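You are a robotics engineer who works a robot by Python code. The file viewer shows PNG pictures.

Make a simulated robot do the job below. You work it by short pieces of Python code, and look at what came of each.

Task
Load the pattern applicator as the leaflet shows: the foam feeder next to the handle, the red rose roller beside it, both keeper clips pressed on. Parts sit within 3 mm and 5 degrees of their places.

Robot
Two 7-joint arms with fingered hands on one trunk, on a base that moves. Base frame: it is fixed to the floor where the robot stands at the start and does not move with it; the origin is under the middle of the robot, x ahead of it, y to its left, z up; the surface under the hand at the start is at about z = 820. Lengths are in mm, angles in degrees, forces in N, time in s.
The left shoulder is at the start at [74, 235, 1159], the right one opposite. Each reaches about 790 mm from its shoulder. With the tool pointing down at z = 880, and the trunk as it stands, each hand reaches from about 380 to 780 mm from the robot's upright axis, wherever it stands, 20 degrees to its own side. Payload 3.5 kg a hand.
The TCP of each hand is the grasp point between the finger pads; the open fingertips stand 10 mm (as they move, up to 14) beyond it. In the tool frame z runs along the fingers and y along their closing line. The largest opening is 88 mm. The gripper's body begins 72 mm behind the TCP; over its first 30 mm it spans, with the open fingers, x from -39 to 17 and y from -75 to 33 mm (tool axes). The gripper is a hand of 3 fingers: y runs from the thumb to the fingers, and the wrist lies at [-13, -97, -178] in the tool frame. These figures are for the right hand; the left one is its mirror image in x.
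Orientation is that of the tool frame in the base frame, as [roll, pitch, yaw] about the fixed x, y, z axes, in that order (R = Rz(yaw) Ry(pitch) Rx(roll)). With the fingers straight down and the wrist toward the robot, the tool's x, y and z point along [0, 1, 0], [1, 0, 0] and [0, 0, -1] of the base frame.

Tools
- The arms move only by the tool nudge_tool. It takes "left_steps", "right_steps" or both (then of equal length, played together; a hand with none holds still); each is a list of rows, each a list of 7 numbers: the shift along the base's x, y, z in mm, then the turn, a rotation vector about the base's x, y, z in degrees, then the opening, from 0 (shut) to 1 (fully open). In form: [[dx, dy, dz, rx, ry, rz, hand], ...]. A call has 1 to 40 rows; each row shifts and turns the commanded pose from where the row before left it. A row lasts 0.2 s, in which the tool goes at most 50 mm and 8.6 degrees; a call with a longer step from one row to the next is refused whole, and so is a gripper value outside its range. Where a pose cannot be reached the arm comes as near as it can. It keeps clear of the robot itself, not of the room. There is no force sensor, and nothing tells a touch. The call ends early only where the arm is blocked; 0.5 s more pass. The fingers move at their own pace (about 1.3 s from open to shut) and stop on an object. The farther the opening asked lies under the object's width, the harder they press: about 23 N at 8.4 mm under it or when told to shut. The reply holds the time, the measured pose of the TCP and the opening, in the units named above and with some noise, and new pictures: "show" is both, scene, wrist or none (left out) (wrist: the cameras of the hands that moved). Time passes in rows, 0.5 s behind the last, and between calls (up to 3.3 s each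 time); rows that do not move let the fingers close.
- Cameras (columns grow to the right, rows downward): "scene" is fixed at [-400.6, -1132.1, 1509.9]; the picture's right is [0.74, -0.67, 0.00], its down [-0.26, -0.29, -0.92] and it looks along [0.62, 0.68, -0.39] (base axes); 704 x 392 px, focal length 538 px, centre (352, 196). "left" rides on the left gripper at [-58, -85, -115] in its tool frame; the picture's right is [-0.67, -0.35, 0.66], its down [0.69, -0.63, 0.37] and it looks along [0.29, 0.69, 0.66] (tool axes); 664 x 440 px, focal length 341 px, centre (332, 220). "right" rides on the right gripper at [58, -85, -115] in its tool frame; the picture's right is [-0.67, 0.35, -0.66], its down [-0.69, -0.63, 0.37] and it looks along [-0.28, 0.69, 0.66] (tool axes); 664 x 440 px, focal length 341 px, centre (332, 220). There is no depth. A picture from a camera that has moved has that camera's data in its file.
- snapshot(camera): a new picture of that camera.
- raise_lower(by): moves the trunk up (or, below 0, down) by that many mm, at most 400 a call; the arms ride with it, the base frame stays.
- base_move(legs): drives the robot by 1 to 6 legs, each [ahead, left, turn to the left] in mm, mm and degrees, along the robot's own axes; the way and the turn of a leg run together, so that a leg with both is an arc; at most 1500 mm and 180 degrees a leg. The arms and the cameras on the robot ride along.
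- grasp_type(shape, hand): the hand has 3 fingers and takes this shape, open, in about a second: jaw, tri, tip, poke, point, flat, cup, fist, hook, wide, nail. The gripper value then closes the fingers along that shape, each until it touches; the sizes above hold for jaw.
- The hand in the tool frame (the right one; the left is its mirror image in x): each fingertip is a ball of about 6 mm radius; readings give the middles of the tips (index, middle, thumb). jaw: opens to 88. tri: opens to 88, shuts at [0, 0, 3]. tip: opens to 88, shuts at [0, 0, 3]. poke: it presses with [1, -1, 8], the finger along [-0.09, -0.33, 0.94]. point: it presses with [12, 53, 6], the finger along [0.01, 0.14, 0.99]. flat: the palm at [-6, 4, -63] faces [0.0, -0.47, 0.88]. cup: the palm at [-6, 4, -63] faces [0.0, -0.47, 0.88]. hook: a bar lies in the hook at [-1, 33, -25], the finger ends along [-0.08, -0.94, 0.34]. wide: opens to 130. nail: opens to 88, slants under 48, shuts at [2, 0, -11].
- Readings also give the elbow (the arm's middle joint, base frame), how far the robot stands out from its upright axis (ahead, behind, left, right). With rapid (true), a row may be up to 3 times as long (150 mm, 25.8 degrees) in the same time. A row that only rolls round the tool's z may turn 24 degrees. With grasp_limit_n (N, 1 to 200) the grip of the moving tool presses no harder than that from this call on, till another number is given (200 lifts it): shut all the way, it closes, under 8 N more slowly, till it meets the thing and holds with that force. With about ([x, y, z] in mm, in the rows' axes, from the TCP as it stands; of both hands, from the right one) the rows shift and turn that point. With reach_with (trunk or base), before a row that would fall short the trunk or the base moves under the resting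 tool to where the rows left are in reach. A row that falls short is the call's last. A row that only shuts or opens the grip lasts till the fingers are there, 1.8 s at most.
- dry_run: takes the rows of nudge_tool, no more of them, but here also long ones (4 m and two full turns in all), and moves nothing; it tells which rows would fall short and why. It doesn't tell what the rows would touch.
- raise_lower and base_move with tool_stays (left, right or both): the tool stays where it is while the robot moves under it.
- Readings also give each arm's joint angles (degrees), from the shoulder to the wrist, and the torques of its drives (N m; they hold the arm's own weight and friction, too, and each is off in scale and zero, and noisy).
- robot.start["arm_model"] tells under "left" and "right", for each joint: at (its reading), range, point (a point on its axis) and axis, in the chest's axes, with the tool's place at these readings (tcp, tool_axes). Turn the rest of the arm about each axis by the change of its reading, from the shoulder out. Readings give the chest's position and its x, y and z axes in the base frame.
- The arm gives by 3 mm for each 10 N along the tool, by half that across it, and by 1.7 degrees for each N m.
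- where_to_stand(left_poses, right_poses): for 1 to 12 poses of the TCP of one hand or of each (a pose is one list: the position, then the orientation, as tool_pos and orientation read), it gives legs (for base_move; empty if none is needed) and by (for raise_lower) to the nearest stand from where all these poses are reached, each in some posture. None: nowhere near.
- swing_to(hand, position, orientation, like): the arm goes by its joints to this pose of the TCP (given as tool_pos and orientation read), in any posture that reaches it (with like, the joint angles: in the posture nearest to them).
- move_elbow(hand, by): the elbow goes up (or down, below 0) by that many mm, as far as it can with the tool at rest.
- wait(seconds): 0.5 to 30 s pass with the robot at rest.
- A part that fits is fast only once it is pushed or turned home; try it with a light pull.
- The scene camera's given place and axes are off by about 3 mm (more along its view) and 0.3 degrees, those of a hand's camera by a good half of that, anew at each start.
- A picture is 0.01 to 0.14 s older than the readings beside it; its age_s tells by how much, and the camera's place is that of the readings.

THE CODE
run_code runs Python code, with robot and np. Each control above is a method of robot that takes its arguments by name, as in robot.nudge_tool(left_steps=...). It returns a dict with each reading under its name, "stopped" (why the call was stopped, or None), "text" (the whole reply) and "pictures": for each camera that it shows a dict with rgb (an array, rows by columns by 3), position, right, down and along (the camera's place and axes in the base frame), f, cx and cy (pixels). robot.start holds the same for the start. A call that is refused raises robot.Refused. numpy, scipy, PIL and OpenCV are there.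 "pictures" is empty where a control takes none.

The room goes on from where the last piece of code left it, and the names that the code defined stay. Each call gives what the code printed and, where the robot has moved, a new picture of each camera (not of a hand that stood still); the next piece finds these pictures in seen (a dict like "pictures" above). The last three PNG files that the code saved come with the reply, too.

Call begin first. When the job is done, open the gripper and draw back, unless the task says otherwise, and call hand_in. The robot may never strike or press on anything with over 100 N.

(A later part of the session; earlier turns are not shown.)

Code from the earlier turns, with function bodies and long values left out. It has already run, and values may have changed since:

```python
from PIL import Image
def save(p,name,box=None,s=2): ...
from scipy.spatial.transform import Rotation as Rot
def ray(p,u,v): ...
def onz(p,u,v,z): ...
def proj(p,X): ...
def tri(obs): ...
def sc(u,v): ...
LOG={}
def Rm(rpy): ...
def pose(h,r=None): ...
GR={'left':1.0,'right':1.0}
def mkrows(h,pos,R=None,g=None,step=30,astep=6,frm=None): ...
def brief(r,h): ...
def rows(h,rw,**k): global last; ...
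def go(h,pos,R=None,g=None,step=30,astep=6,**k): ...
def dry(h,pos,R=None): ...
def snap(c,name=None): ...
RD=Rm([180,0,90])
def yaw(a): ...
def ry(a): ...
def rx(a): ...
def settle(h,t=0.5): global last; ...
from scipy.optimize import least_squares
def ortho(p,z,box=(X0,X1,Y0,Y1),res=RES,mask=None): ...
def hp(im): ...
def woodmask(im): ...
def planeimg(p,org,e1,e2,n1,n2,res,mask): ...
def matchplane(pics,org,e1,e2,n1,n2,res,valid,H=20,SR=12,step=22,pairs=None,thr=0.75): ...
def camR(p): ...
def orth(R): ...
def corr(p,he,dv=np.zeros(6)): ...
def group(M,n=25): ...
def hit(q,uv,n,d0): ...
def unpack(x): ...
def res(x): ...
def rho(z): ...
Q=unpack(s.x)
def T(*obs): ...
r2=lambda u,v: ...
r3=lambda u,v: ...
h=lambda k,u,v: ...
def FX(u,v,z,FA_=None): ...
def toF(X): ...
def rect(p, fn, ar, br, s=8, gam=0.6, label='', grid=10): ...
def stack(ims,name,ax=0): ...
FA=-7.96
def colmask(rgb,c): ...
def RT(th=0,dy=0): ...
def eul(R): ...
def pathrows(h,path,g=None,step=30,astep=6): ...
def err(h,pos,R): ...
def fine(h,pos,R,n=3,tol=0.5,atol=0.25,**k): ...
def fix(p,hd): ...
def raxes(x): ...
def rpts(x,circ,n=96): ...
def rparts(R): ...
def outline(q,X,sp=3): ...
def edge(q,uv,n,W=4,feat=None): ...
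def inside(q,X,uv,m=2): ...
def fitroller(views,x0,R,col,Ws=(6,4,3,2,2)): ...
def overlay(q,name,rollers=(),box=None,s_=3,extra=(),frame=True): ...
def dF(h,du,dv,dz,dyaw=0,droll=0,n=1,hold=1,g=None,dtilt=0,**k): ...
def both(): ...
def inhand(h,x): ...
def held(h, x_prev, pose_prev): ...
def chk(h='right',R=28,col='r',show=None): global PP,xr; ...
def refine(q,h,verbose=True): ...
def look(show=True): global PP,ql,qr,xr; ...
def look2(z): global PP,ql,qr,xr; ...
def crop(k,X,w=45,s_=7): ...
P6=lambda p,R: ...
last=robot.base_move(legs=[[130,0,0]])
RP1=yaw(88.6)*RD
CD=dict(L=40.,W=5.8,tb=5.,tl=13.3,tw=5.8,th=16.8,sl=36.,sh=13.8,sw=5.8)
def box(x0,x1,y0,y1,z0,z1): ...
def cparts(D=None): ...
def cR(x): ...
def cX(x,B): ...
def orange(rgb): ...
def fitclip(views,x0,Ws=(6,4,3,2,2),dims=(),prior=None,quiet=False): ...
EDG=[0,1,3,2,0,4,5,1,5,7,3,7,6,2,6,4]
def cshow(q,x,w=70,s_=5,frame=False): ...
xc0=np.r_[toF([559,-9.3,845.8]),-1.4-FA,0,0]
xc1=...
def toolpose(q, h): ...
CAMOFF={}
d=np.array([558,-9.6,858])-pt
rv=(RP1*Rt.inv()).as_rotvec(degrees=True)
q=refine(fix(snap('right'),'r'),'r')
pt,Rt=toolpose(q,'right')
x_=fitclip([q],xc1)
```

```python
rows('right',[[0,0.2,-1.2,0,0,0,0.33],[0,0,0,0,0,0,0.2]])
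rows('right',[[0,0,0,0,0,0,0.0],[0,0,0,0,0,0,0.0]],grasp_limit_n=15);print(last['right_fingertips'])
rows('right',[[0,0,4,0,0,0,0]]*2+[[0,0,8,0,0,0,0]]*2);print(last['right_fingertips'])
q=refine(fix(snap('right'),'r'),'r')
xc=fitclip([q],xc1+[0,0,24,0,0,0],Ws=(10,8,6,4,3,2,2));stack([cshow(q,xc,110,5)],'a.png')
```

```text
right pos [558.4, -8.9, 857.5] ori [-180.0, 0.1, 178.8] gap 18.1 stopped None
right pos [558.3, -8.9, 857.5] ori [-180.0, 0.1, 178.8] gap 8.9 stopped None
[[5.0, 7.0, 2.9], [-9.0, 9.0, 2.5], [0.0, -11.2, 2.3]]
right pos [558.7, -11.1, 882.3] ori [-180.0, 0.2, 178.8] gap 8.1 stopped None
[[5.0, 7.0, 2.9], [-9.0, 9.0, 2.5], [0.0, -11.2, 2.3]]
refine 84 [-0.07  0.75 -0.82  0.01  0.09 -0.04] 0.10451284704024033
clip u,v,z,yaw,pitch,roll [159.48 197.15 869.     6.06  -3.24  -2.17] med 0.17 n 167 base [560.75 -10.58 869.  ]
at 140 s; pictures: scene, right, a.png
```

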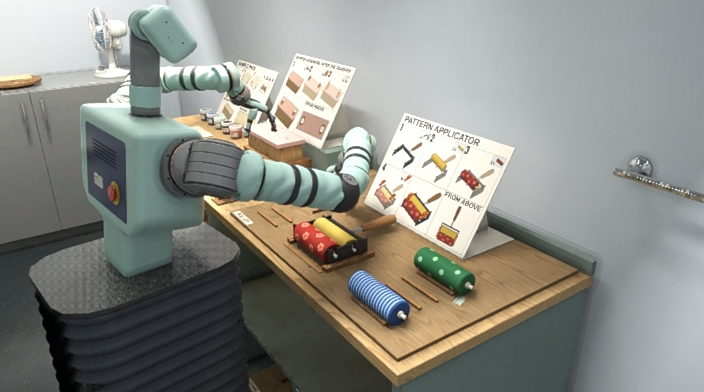

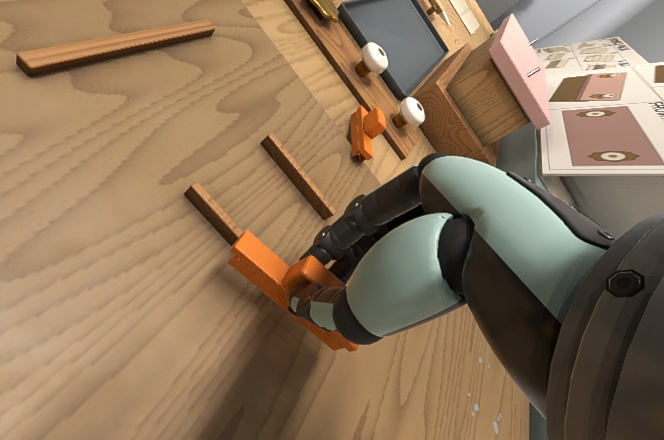

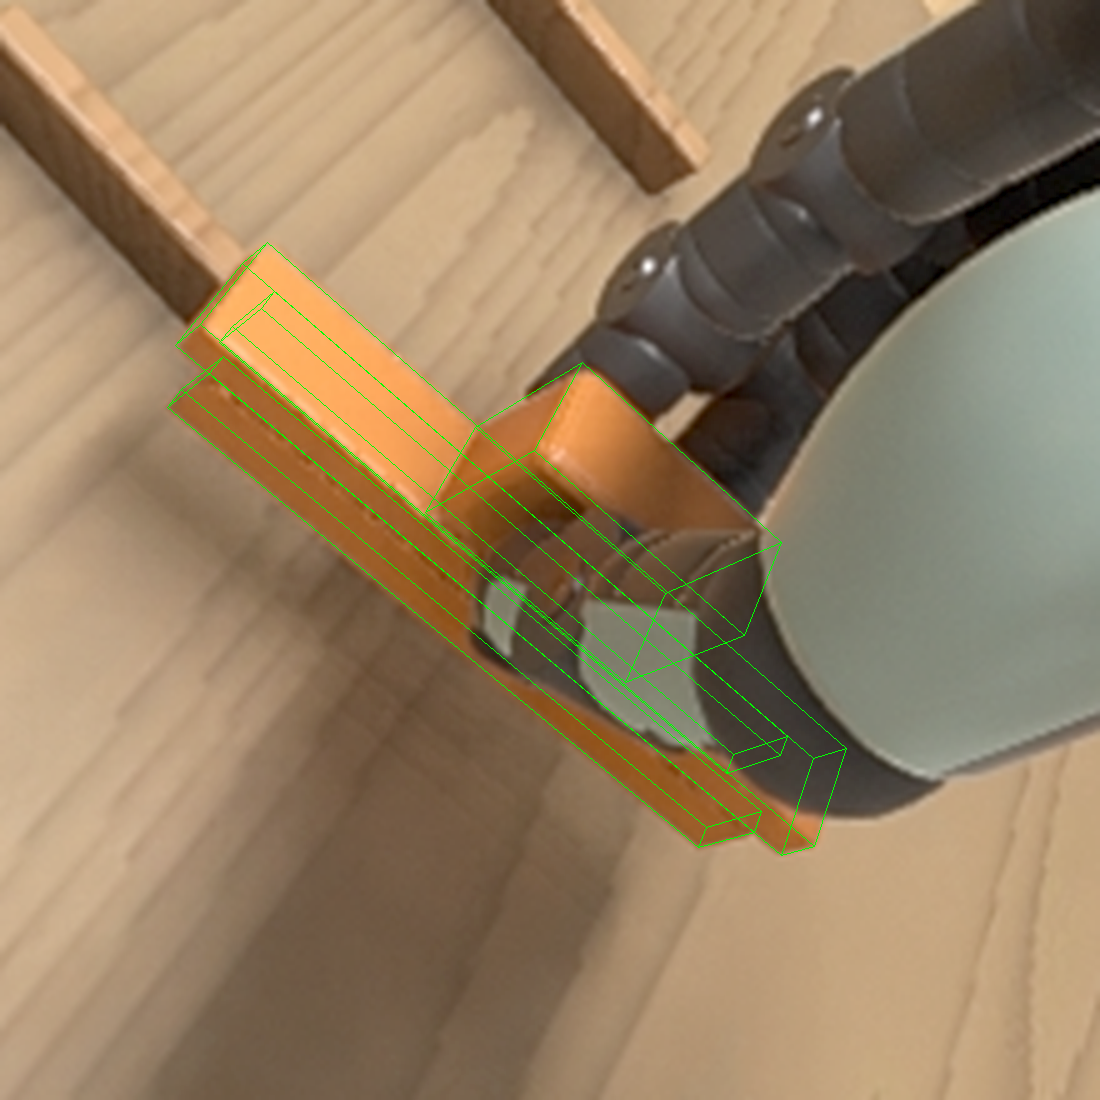

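```python
PC=pose('right')
go('right',[550,-30,965],RP1,step=20)
go('right',FX(0,-83,965)+[130,0,0],RT(0,90),step=25)
last=robot.base_move(legs=[[-130,0,0]]);brief(last,'right');brief(last,'left');print(last['right_joint angles'],last['right_elbow'])
print(robot.dry_run(left_steps=pathrows('left',[(FX(-95,100,1000),RT(20)),(FX(-95,-25,935),RT(35))]))['text'])
print(robot.dry_run(right_steps=pathrows('right',[(FX(0,-83,895),RT(0,90))]))['text'])
```

```text
right pos [549.0, -29.1, 964.8] ori [-179.9, 0.0, 178.4] gap 8.0 stopped None
right pos [494.8, -267.3, 965.8] ori [179.9, 0.0, 172.1] gap 8.2 stopped None
right pos [361.0, -266.8, 965.0] ori [-179.8, -0.1, 172.0] gap 8.2 stopped None
left pos [336.2, 231.5, 1040.8] ori [179.8, 0.1, 89.7] gap 82.8 stopped None
[52.4, 65.0, -27.9, 92.0, 134.7, -98.3, -21.0] [103.9, -473.0, 1081.6]
every row is in reach
left fingertips at the last pose, as now bent (base frame): [[321.0, -208.0, 960.0], [324.0, -193.0, 959.0], [240.0, -192.0, 904.0]]
every row is in reach
right fingertips at the last pose, as now bent (base frame): [[361.0, -256.0, 892.0], [376.0, -257.0, 892.0], [364.0, -276.0, 893.0]]
at 146 s; pictures: scene, right, left
```

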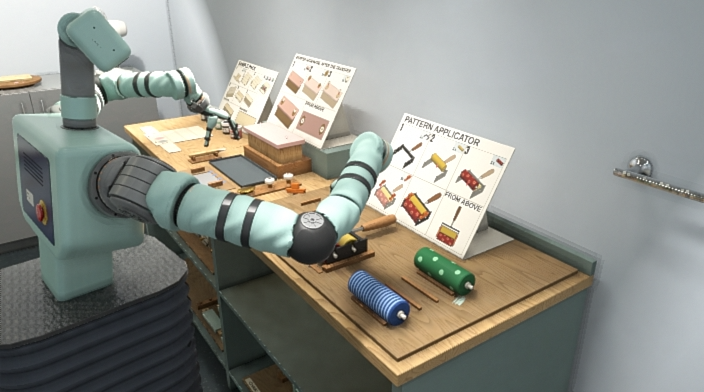

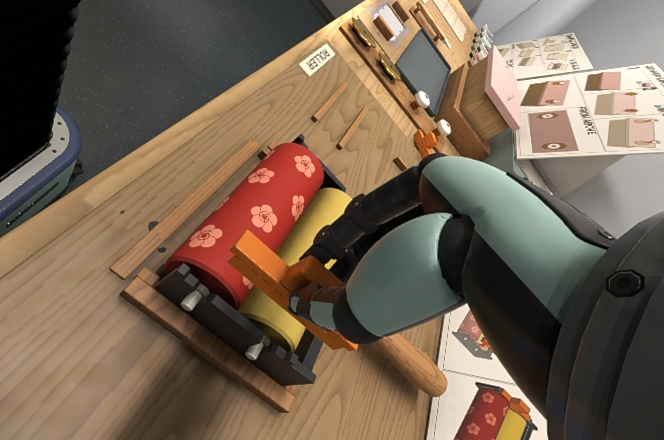

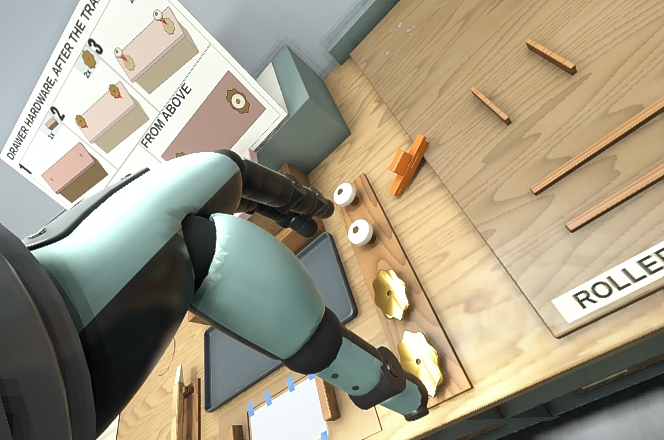

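```python
go('left',FX(-95,100,1000),RT(20),g=0.2)
go('left',FX(-95,-25,920),RT(35),step=20);settle('left');brief(last,'right')
def cheld(h,x_prev,pose_prev):
    p0,R0=pose_prev;p1,R1=pose(h);dR=R1*R0.inv()
    c=p1+dR.apply(FX(*x_prev[:3])-p0);e=(yaw(-FA)*dR*cR(x_prev)).as_euler('ZYX',degrees=True)
    return np.r_[toF(c),e]
ql=fix(snap('left'),'l');qr=fix(snap('right'),'r')
xc=fitclip([qr],cheld('right',xc,PC),Ws=(8,6,4,3,2,2));PC=pose('right')
x2=fitclip([qr,ql],xc)
stack([cshow(qr,x2,90,4),cshow(ql,x2,45,8)],'a.png',1)
u,v=proj(ql,cX(x2,[-38,0,-5])).astype(int);save(ql,'b.png',(u-40,v-40,u+40,v+40),12)
```

```text
left pos [298.4, -73.6, 998.1] ori [160.0, -0.1, 82.2] gap 17.3 stopped None
left pos [277.9, -194.6, 919.5] ori [145.1, 0.2, 82.0] gap 17.3 stopped None
left pos [277.7, -194.8, 919.7] ori [145.1, 0.2, 82.0] gap 17.3 stopped None
right pos [362.5, -267.1, 964.1] ori [-180.0, -0.3, 172.0] gap 8.3 stopped None
clip u,v,z,yaw,pitch,roll [  1.47 -85.97 953.69  -0.25  -1.28  -3.87] med 0.16 n 134 base [ 365.06 -269.08  953.69]
clip u,v,z,yaw,pitch,roll [  1.53 -85.9  953.39  -0.46  -1.7   -3.14] med 0.28 n 208 base [ 365.13 -269.03  953.39]
at 151 s; pictures: scene, left, a.png, b.png
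```

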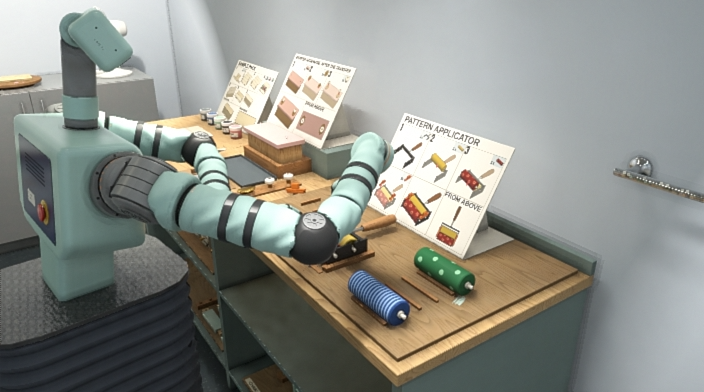

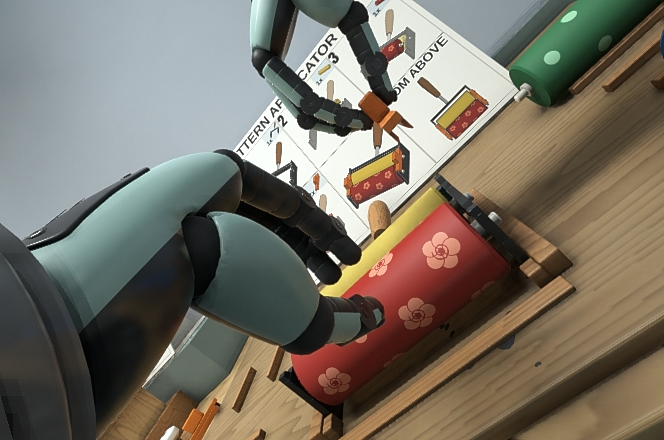

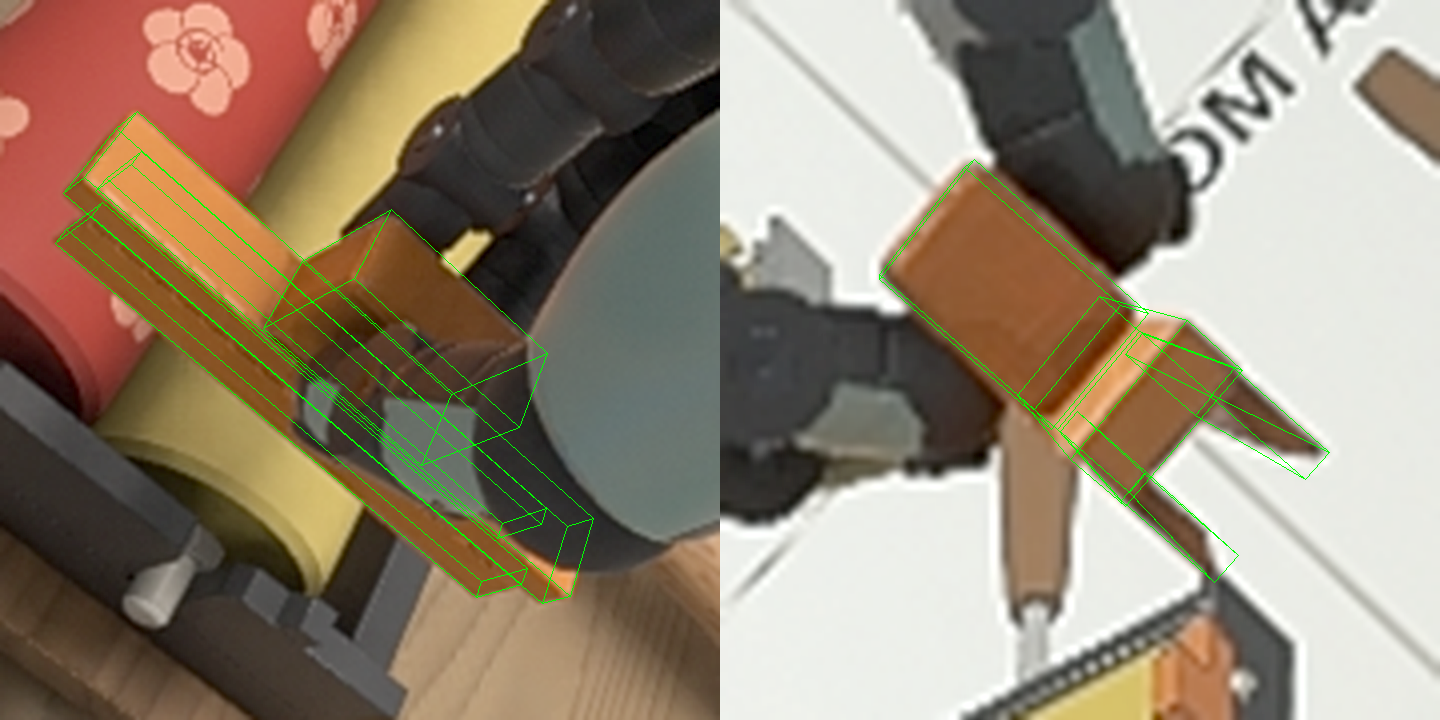

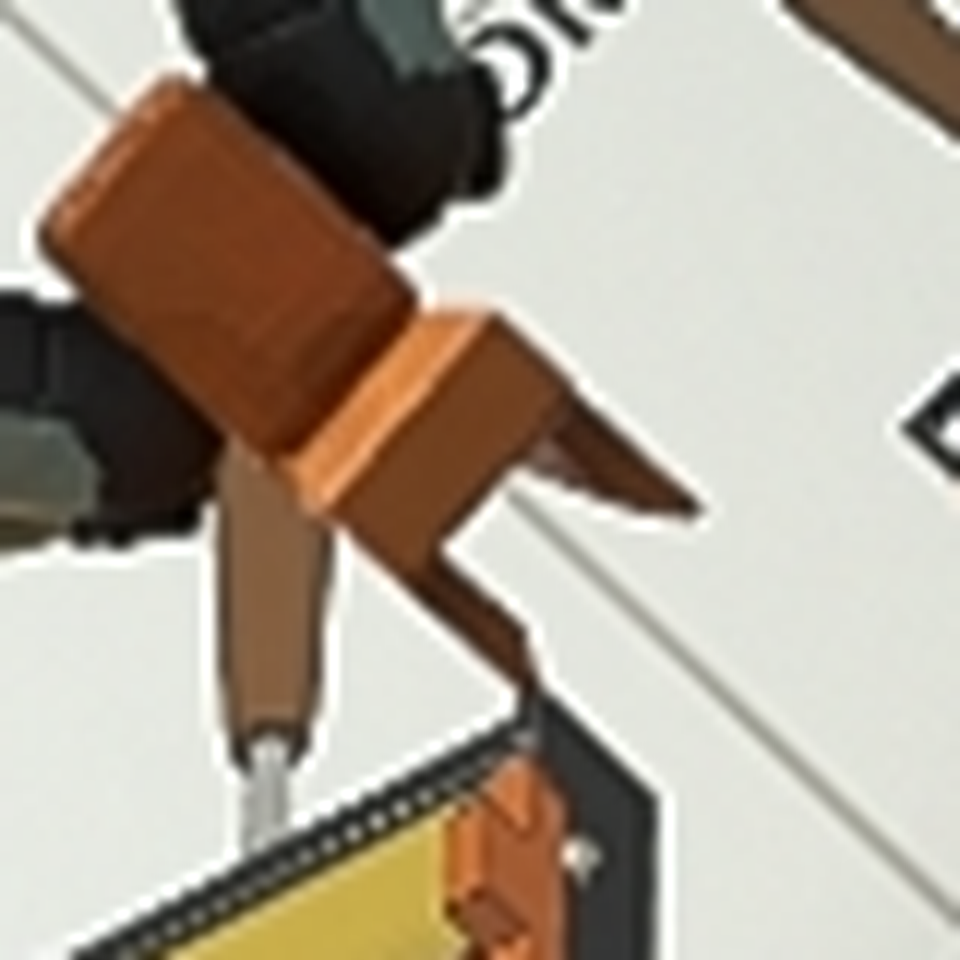

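```python
def cmove(h,x,tgt,n=None,hold=2,rot=True,g=None):
    # move the held clip from fitted pose x to tgt
    p,R=pose(h);dR=cR(tgt)*cR(x).inv() if rot else Rot.identity()
    pn=FX(*tgt[:3])+dR.apply(p-FX(*x[:3]));d=pn-p;rv=dR.as_rotvec(degrees=True)
    n=n or int(max(1,np.ceil(np.linalg.norm(d)/8),np.ceil(np.linalg.norm(rv)/2)));g=GR[h] if g is None else g
    rows(h,[list(map(float,list(d/n)+list(rv/n)+[g]))]*n+[[0,0,0,0,0,0,g]]*hold)
def clook(h,vs,Ws=(8,6,4,3,2,2),x0=None):
    global xc,PC,ql,qr
    ql=refine(fix(snap('left'),'l'),'l');qr=refine(fix(snap('right'),'r'),'r')
    qh,qo=(qr,ql) if h=='right' else (ql,qr)
    x0=cheld(h,xc,PC) if x0 is None else x0;PC=pose(h)
    x1=fitclip([qh],x0,Ws=Ws)
    xc=fitclip([qh,qo],x1,Ws=(4,3,2,2))
    stack([cshow(qh,xc,90,5,True),cshow(qo,xc,45,10,True)],'a.png',1)
xc=x2
cmove('right',xc,[0,-82.9,904,0,0,0]);clook('right',-83)
```

```text
right pos [361.0, -262.5, 914.9] ori [177.0, -1.7, 172.6] gap 8.3 stopped None
refine 30 [ 0.78 -0.19 -0.01 -0.03 -0.02 -0.08] 0.22461172587819078
refine 20 [ 0.07 -0.18 -0.96 -0.08  0.09  0.12] 0.10065046078018725
clip u,v,z,yaw,pitch,roll [ -2.5  -83.39 906.91   2.11   2.36  -3.31] med 0.2 n 119 base [ 361.48 -265.98  906.91]
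clip u,v,z,yaw,pitch,roll [ -1.51 -81.48 904.13   0.82   0.57  -4.15] med 0.49 n 224 base [ 362.72 -264.23  904.13]
at 154 s; pictures: scene, right, a.png
```

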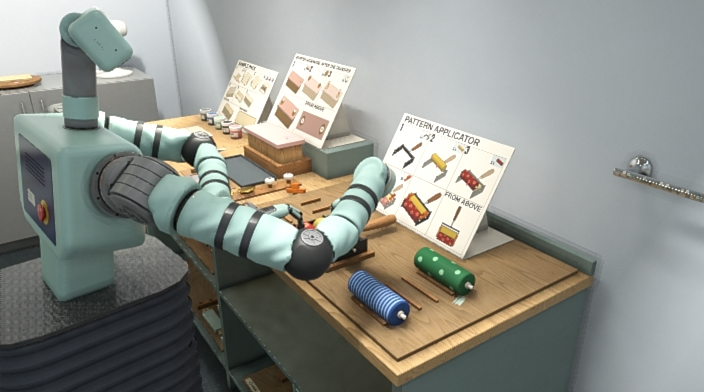

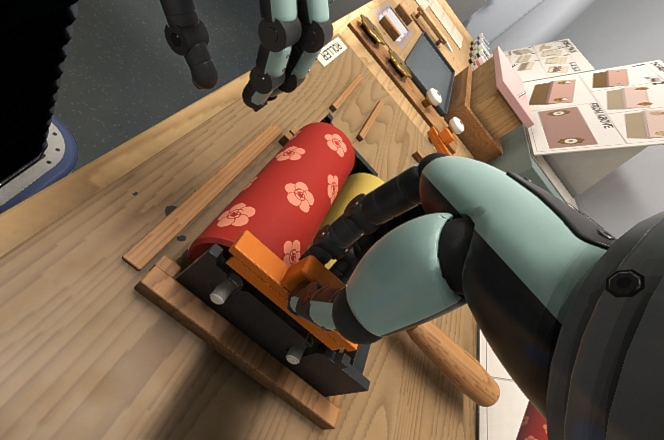

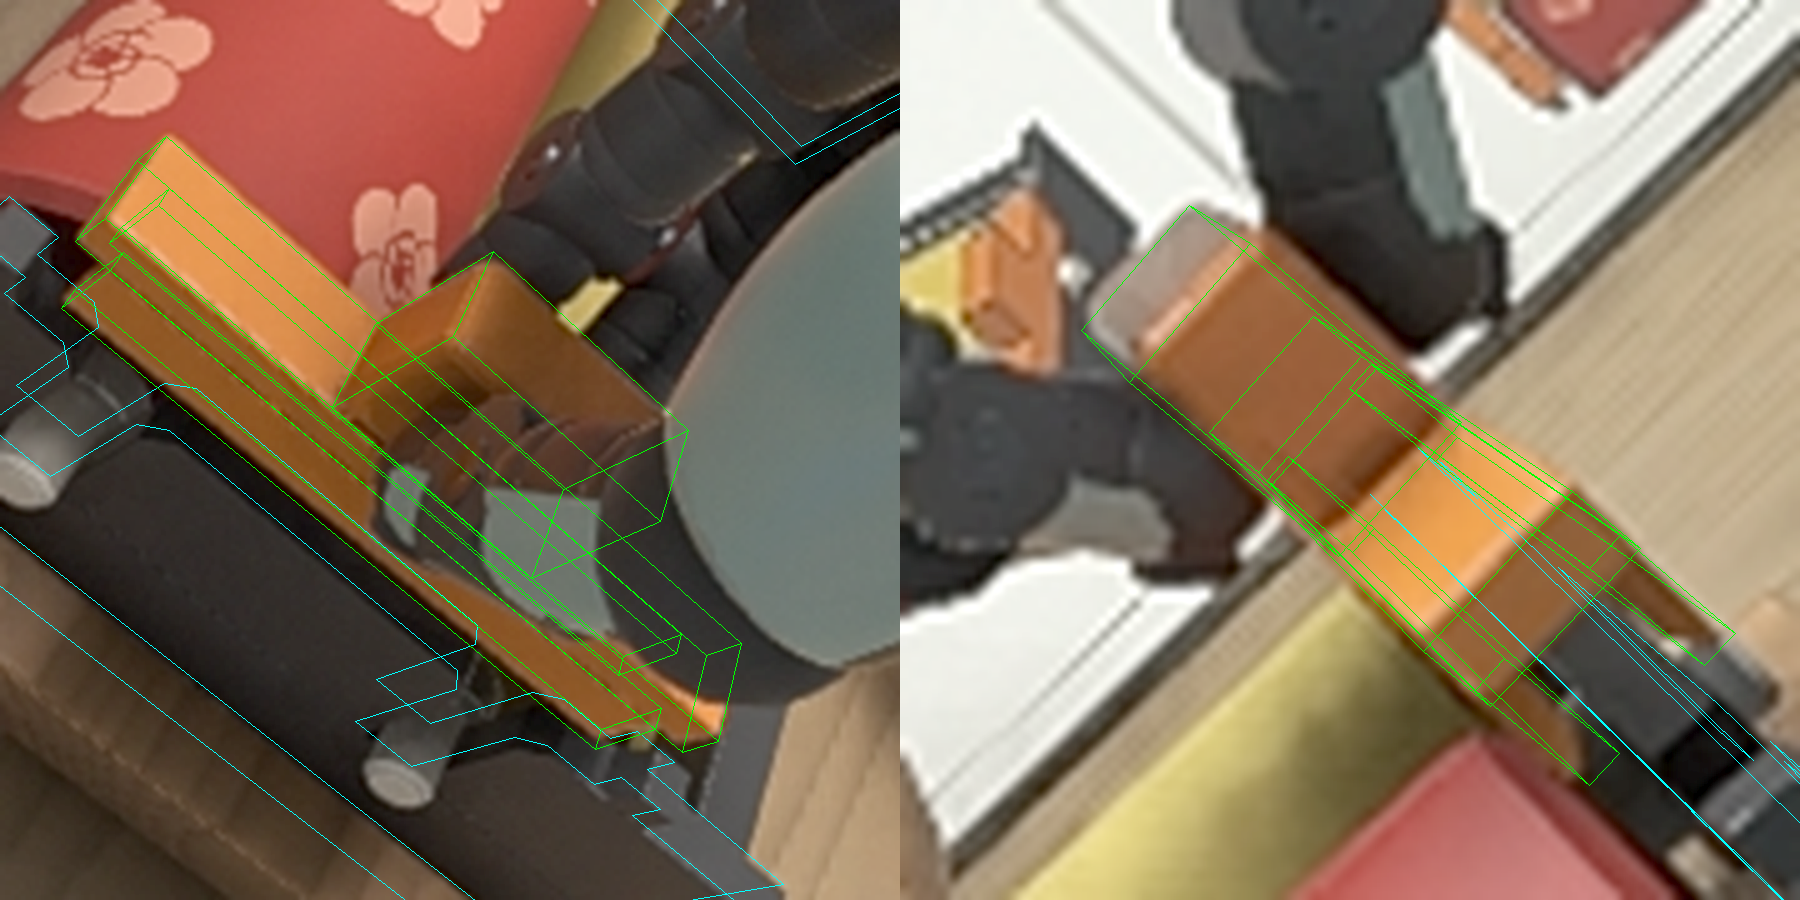

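```python
def cviews(qh,qo,vs,zt=925,zb=865):
    sg=np.sign(vs)
    A=rect(qo,lambda a,b:FX(-40,a,b),(vs+25,vs-25),(zt,zb),s=14,gam=0.6,grid=5)
    B=rect(qo,lambda a,b:FX(-13,a,b),(vs+25,vs-25),(zt+5,zb+5),s=14,gam=0.6,grid=5)
    stack([A,B],'b.png',1)
    C=rect(qh,lambda a,b:FX(a,vs+sg*5.8,b),(-55,55),(zt-10,zb-10),s=12,gam=0.55,grid=5)
    D_=rect(qh,lambda a,b:FX(a,vs+sg*2.8,b),(-55,55),(900,865),s=12,gam=0.5,grid=5)
    stack([C,D_],'c.png')
cviews(qr,ql,-82.9);print(toF(ql['position']),toF(qr['position']))
```

```text
[-231.34  -80.37  965.32] [ -57.91 -174.55 1030.14]
at 154 s; pictures: b.png, c.png
```

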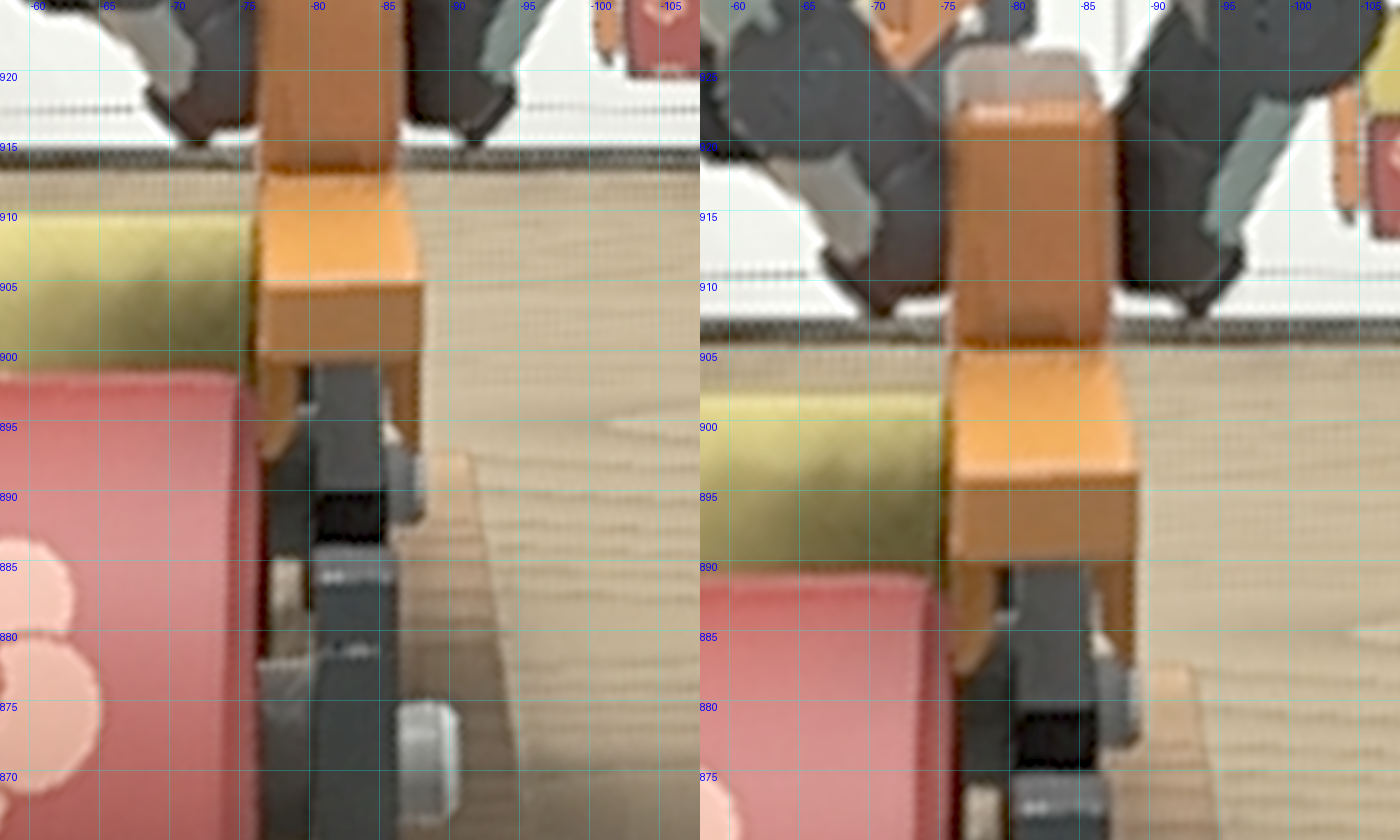

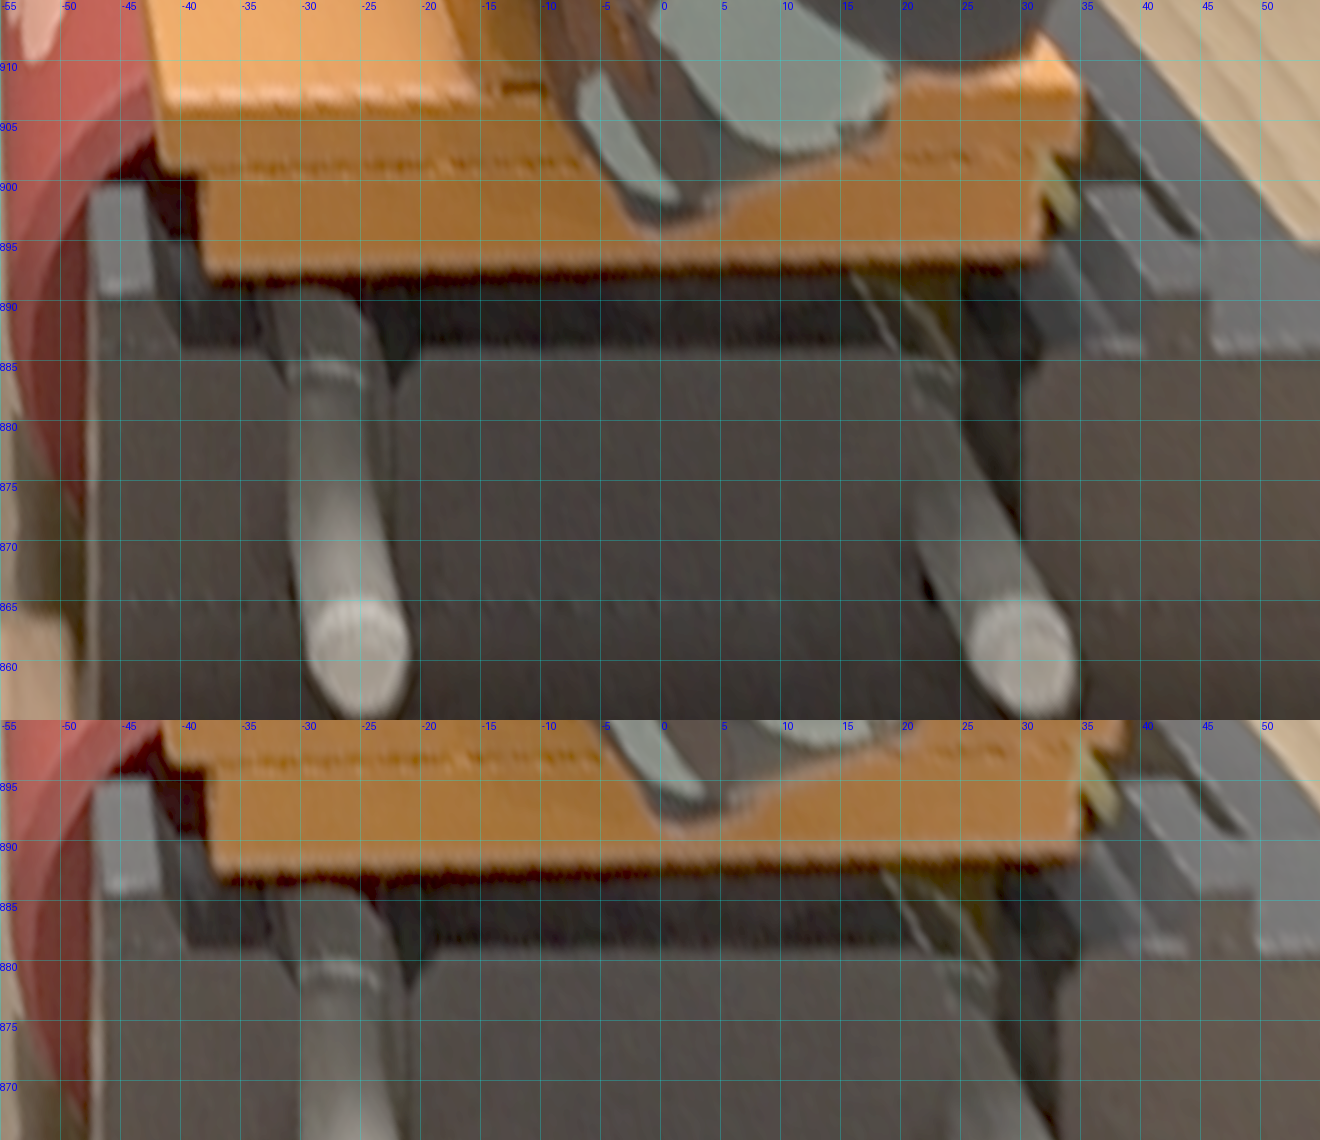

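```python
dF('right',2.3,-2.0,-6,n=3,dyaw=-0.9,hold=2)
ql=refine(fix(snap('left'),'l'),'l');qr=refine(fix(snap('right'),'r'),'r')
cviews(qr,ql,-82.9,920,860);print(toF(ql['position']),toF(qr['position']))
```

```text
right pos [362.6, -265.2, 909.1] ori [176.9, -1.7, 171.8] gap 8.9 stopped None
  F: [ -1.5  -82.46 909.1 ]
refine 29 [ 0.97 -0.48 -0.14 -0.02 -0.02 -0.05] 0.20254446547235716
refine 21 [ 0.6   0.42 -0.61 -0.02  0.04  0.09] 0.0897738283685446
[-231.45  -80.38  965.29] [ -57.24 -175.86 1024.18]
at 155 s; pictures: scene, right, b.png, c.png
```

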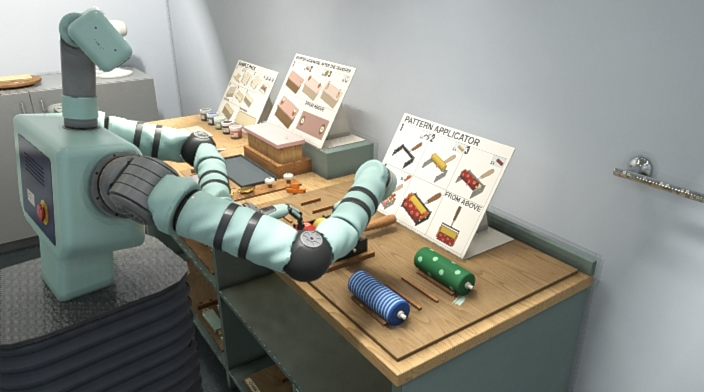

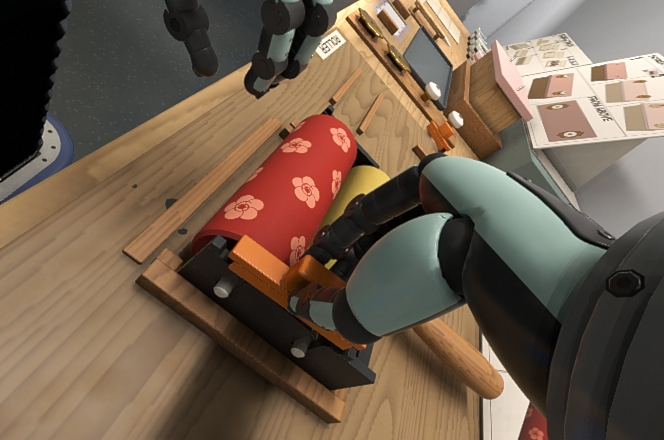

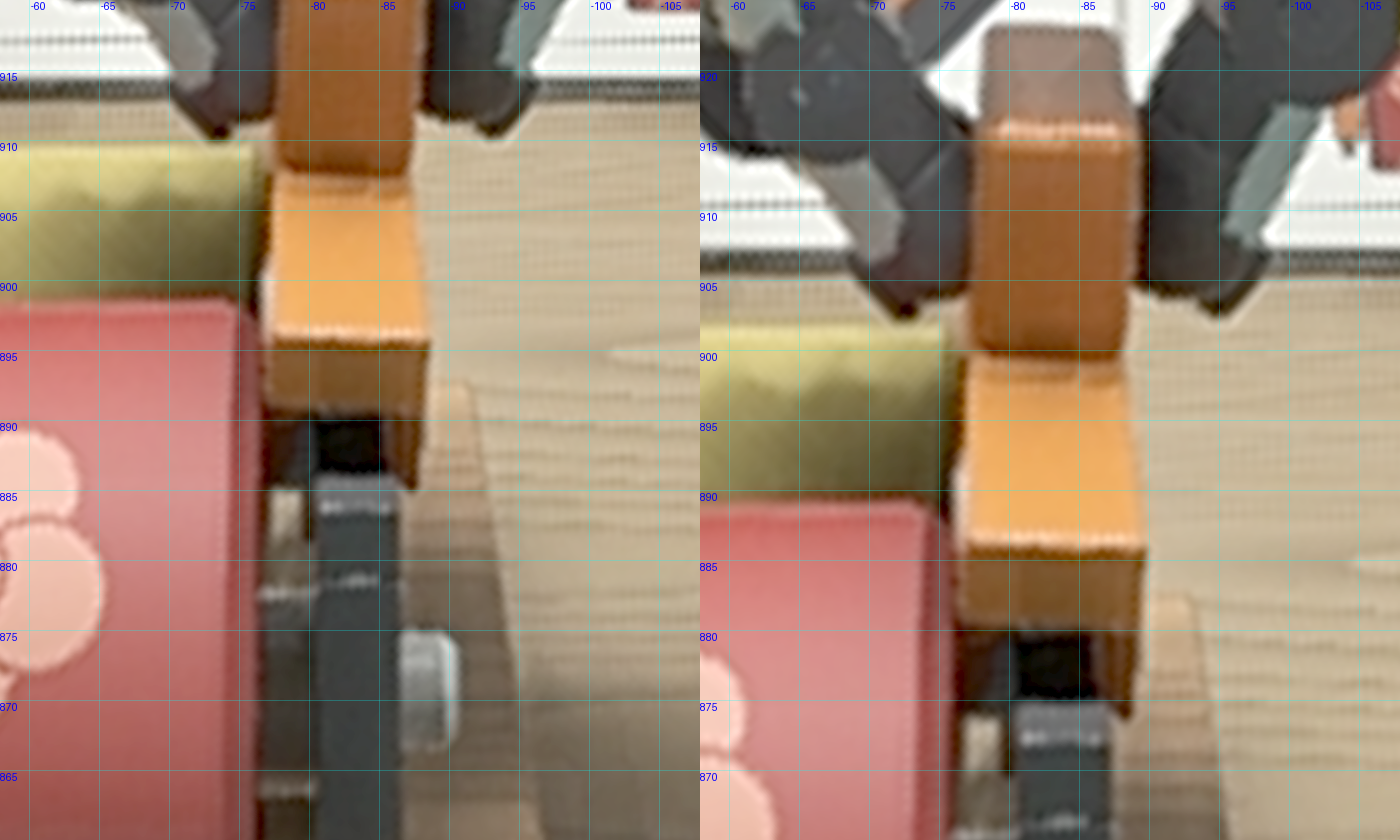

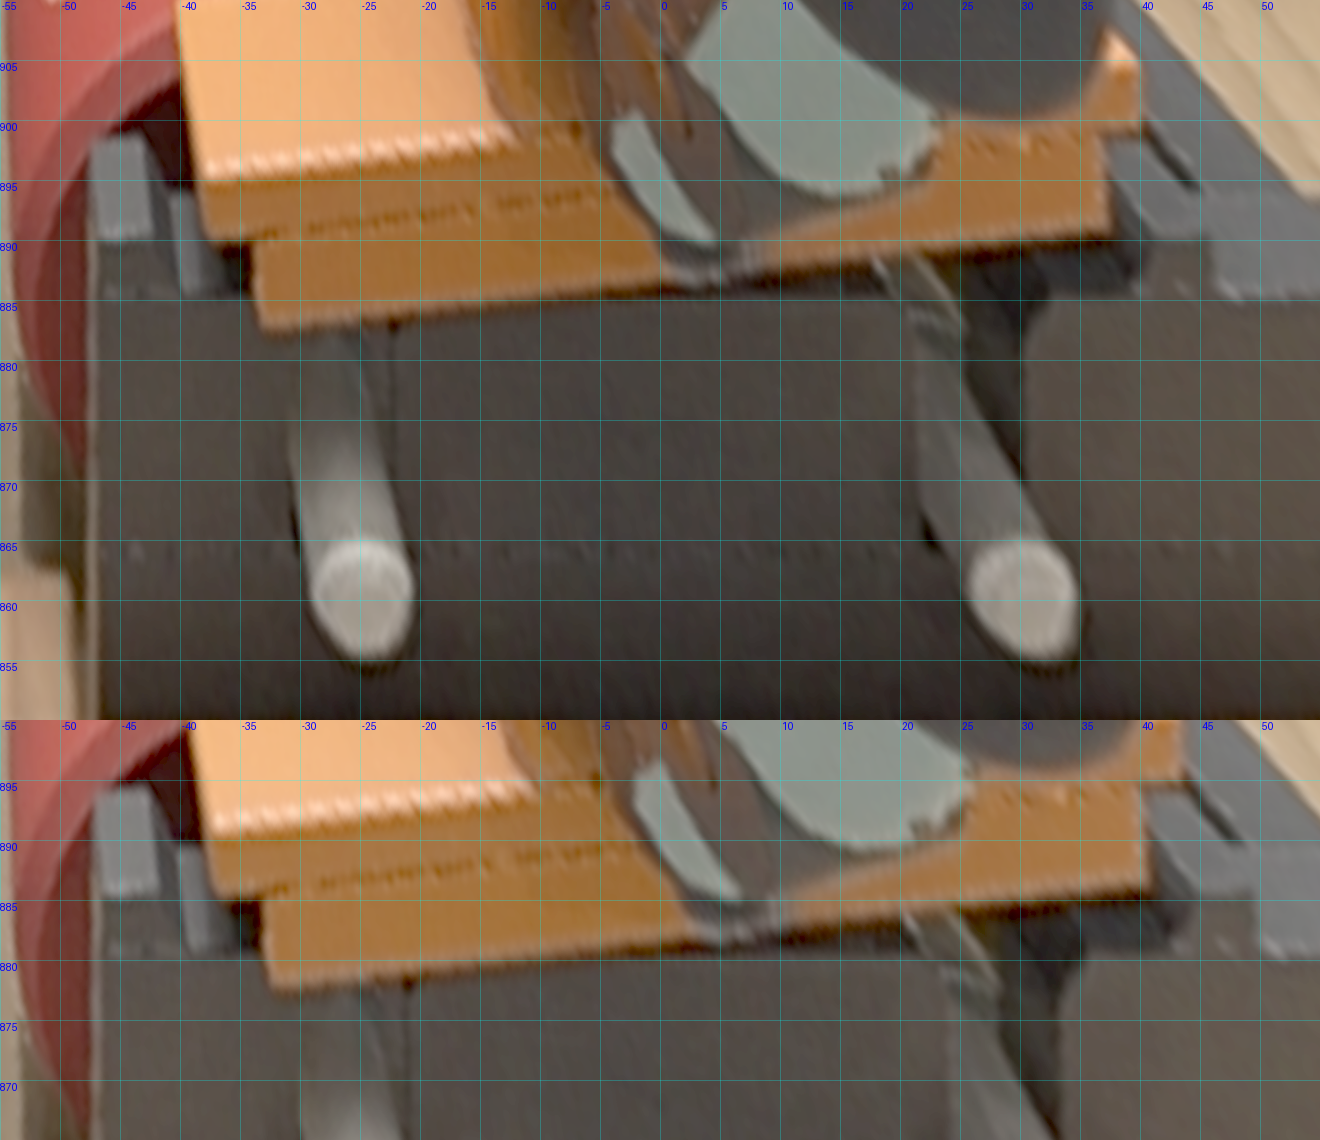

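```python
print(last['right_fingertips'])
xc=np.array([-0.1,-82.7,900.8,0,-6.2,1.5])
cmove('right',xc,[0,-83.4,899,0,0,0.5],n=4)
ql=refine(fix(snap('left'),'l'),'l');qr=refine(fix(snap('right'),'r'),'r')
cviews(qr,ql,-82.9,920,860);print(last['right_fingertips'])
```

```text
[[6.0, 8.0, 3.3], [-9.9, 9.3, 2.9], [0.6, -11.6, 2.2]]
right pos [364.8, -265.7, 909.3] ori [177.8, -7.9, 171.5] gap 8.9 stopped None
refine 30 [ 0.72  0.57  0.1  -0.06 -0.01 -0.16] 0.2103070951800703
refine 31 [-0.9   1.15 -0.33  0.    0.09 -0.03] 0.07901274147288007
[[6.0, 8.0, 3.3], [-9.9, 9.3, 2.9], [-0.1, -9.9, 1.5]]
at 156 s; pictures: scene, right, b.png, c.png
```

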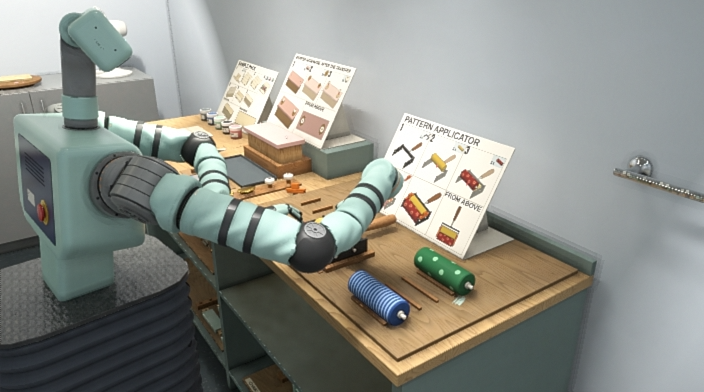

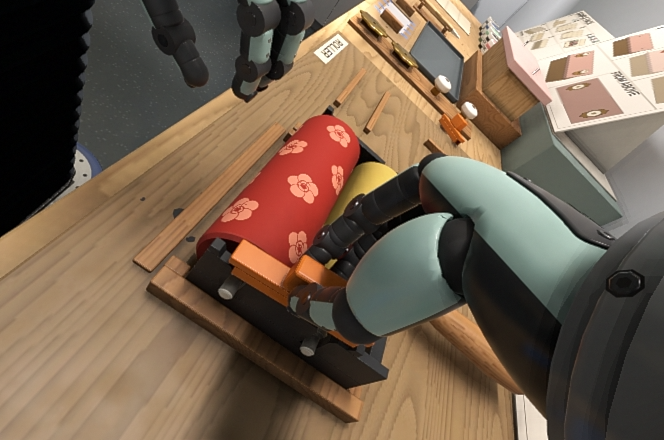

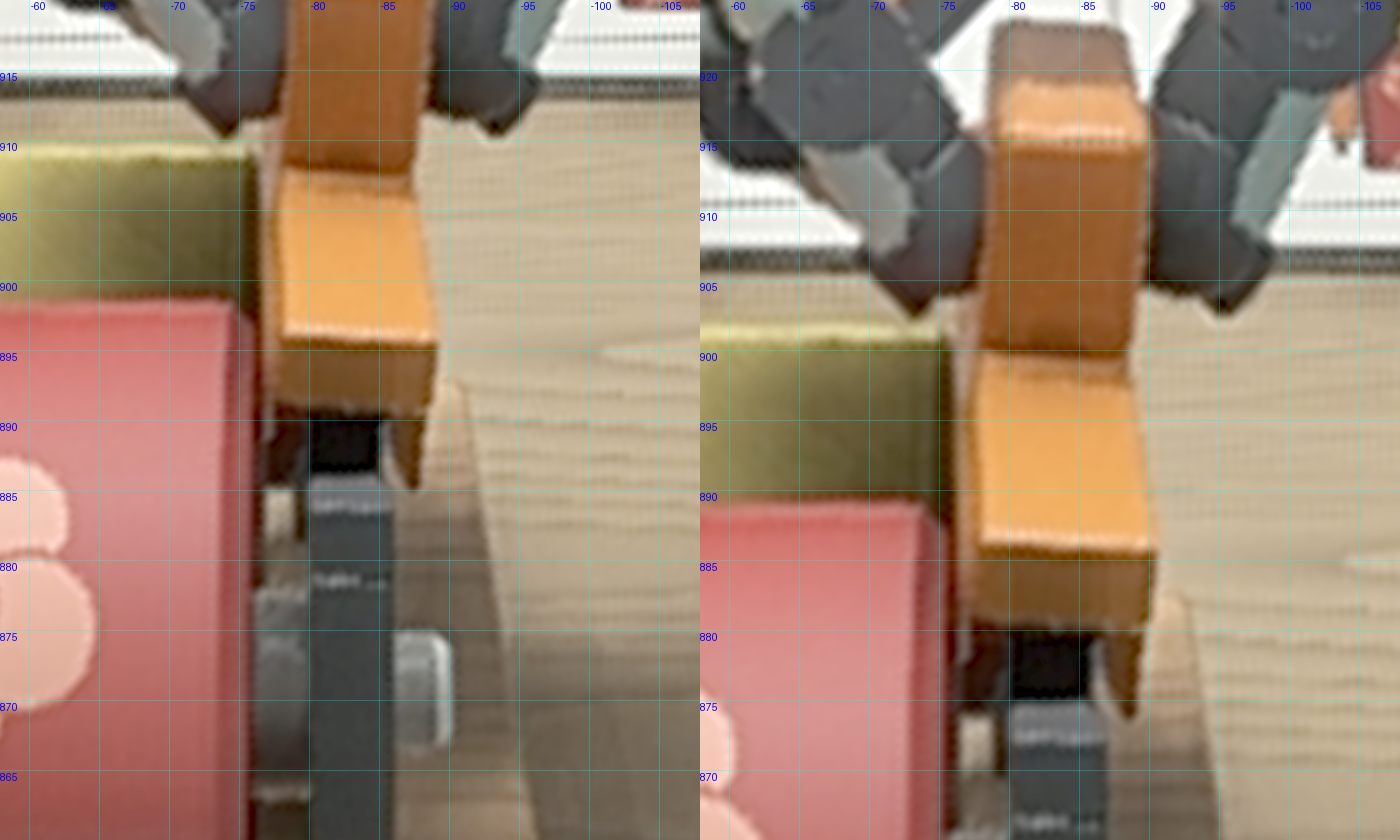

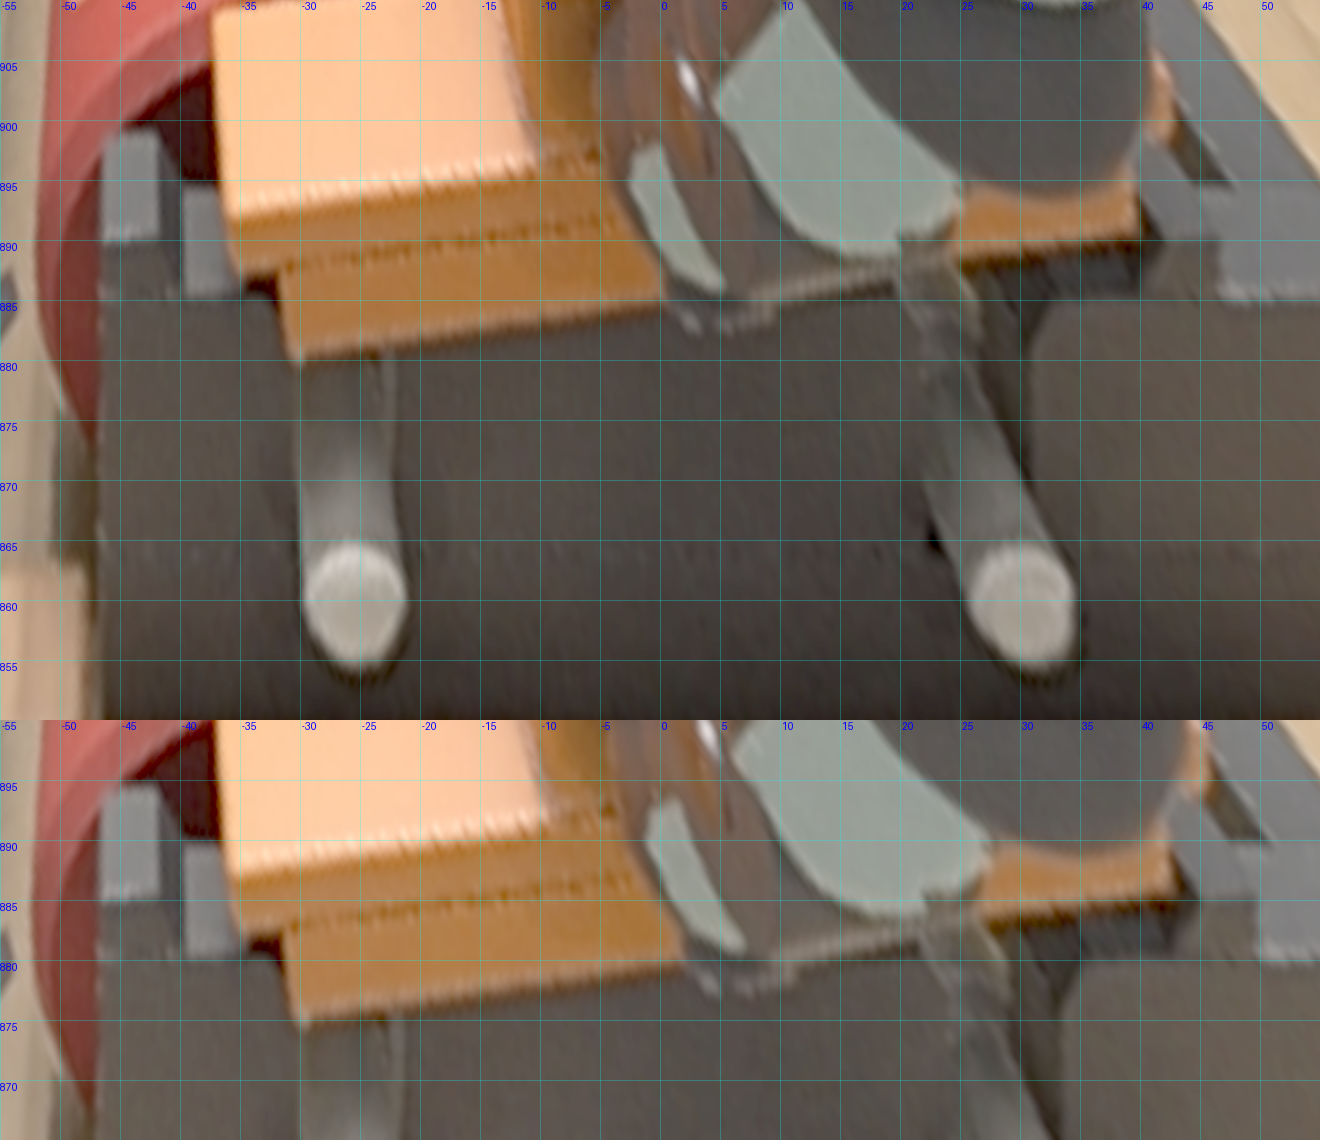

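```python
xc=np.array([1.5,-82.0,901,1.9,-6.8,3.2])
cmove('right',xc,[1.5,-82.0,908,1.9,-6.8,3.2],n=2,hold=0)
xc[2]=908
cmove('right',xc,[0,-83.2,908,0,-1.5,0],n=4)
ql=refine(fix(snap('left'),'l'),'l');qr=refine(fix(snap('right'),'r'),'r')
cviews(qr,ql,-82.9,930,870);print(last['right_fingertips'])
xc=fitclip([qr,ql],[0,-83.2,908,0,-1.5,0],Ws=(6,4,3,2,2));PC=pose('right')
stack([cshow(qr,xc,90,5,True),cshow(ql,xc,45,10,True)],'a.png',1)
```

```text
right pos [365.4, -264.4, 913.8] ori [178.0, -8.1, 171.6] gap 8.3 stopped None
right pos [361.8, -267.0, 915.7] ori [-178.5, -13.1, 168.7] gap 8.3 stopped None
refine 35 [ 0.56  0.25  0.12 -0.04 -0.02 -0.11] 0.17654223259369733
refine 60 [-0.56 -0.64  0.07  0.02  0.03  0.11] 0.05375562454884175
[[6.0, 8.0, 3.3], [-10.0, 9.1, 3.1], [-0.1, -9.9, 1.5]]
clip u,v,z,yaw,pitch,roll [ -1.36 -85.62 904.65  -1.94   6.11  -4.74] med 0.35 n 205 base [ 362.31 -268.35  904.65]
at 158 s; pictures: scene, right, b.png, c.png, a.png
```

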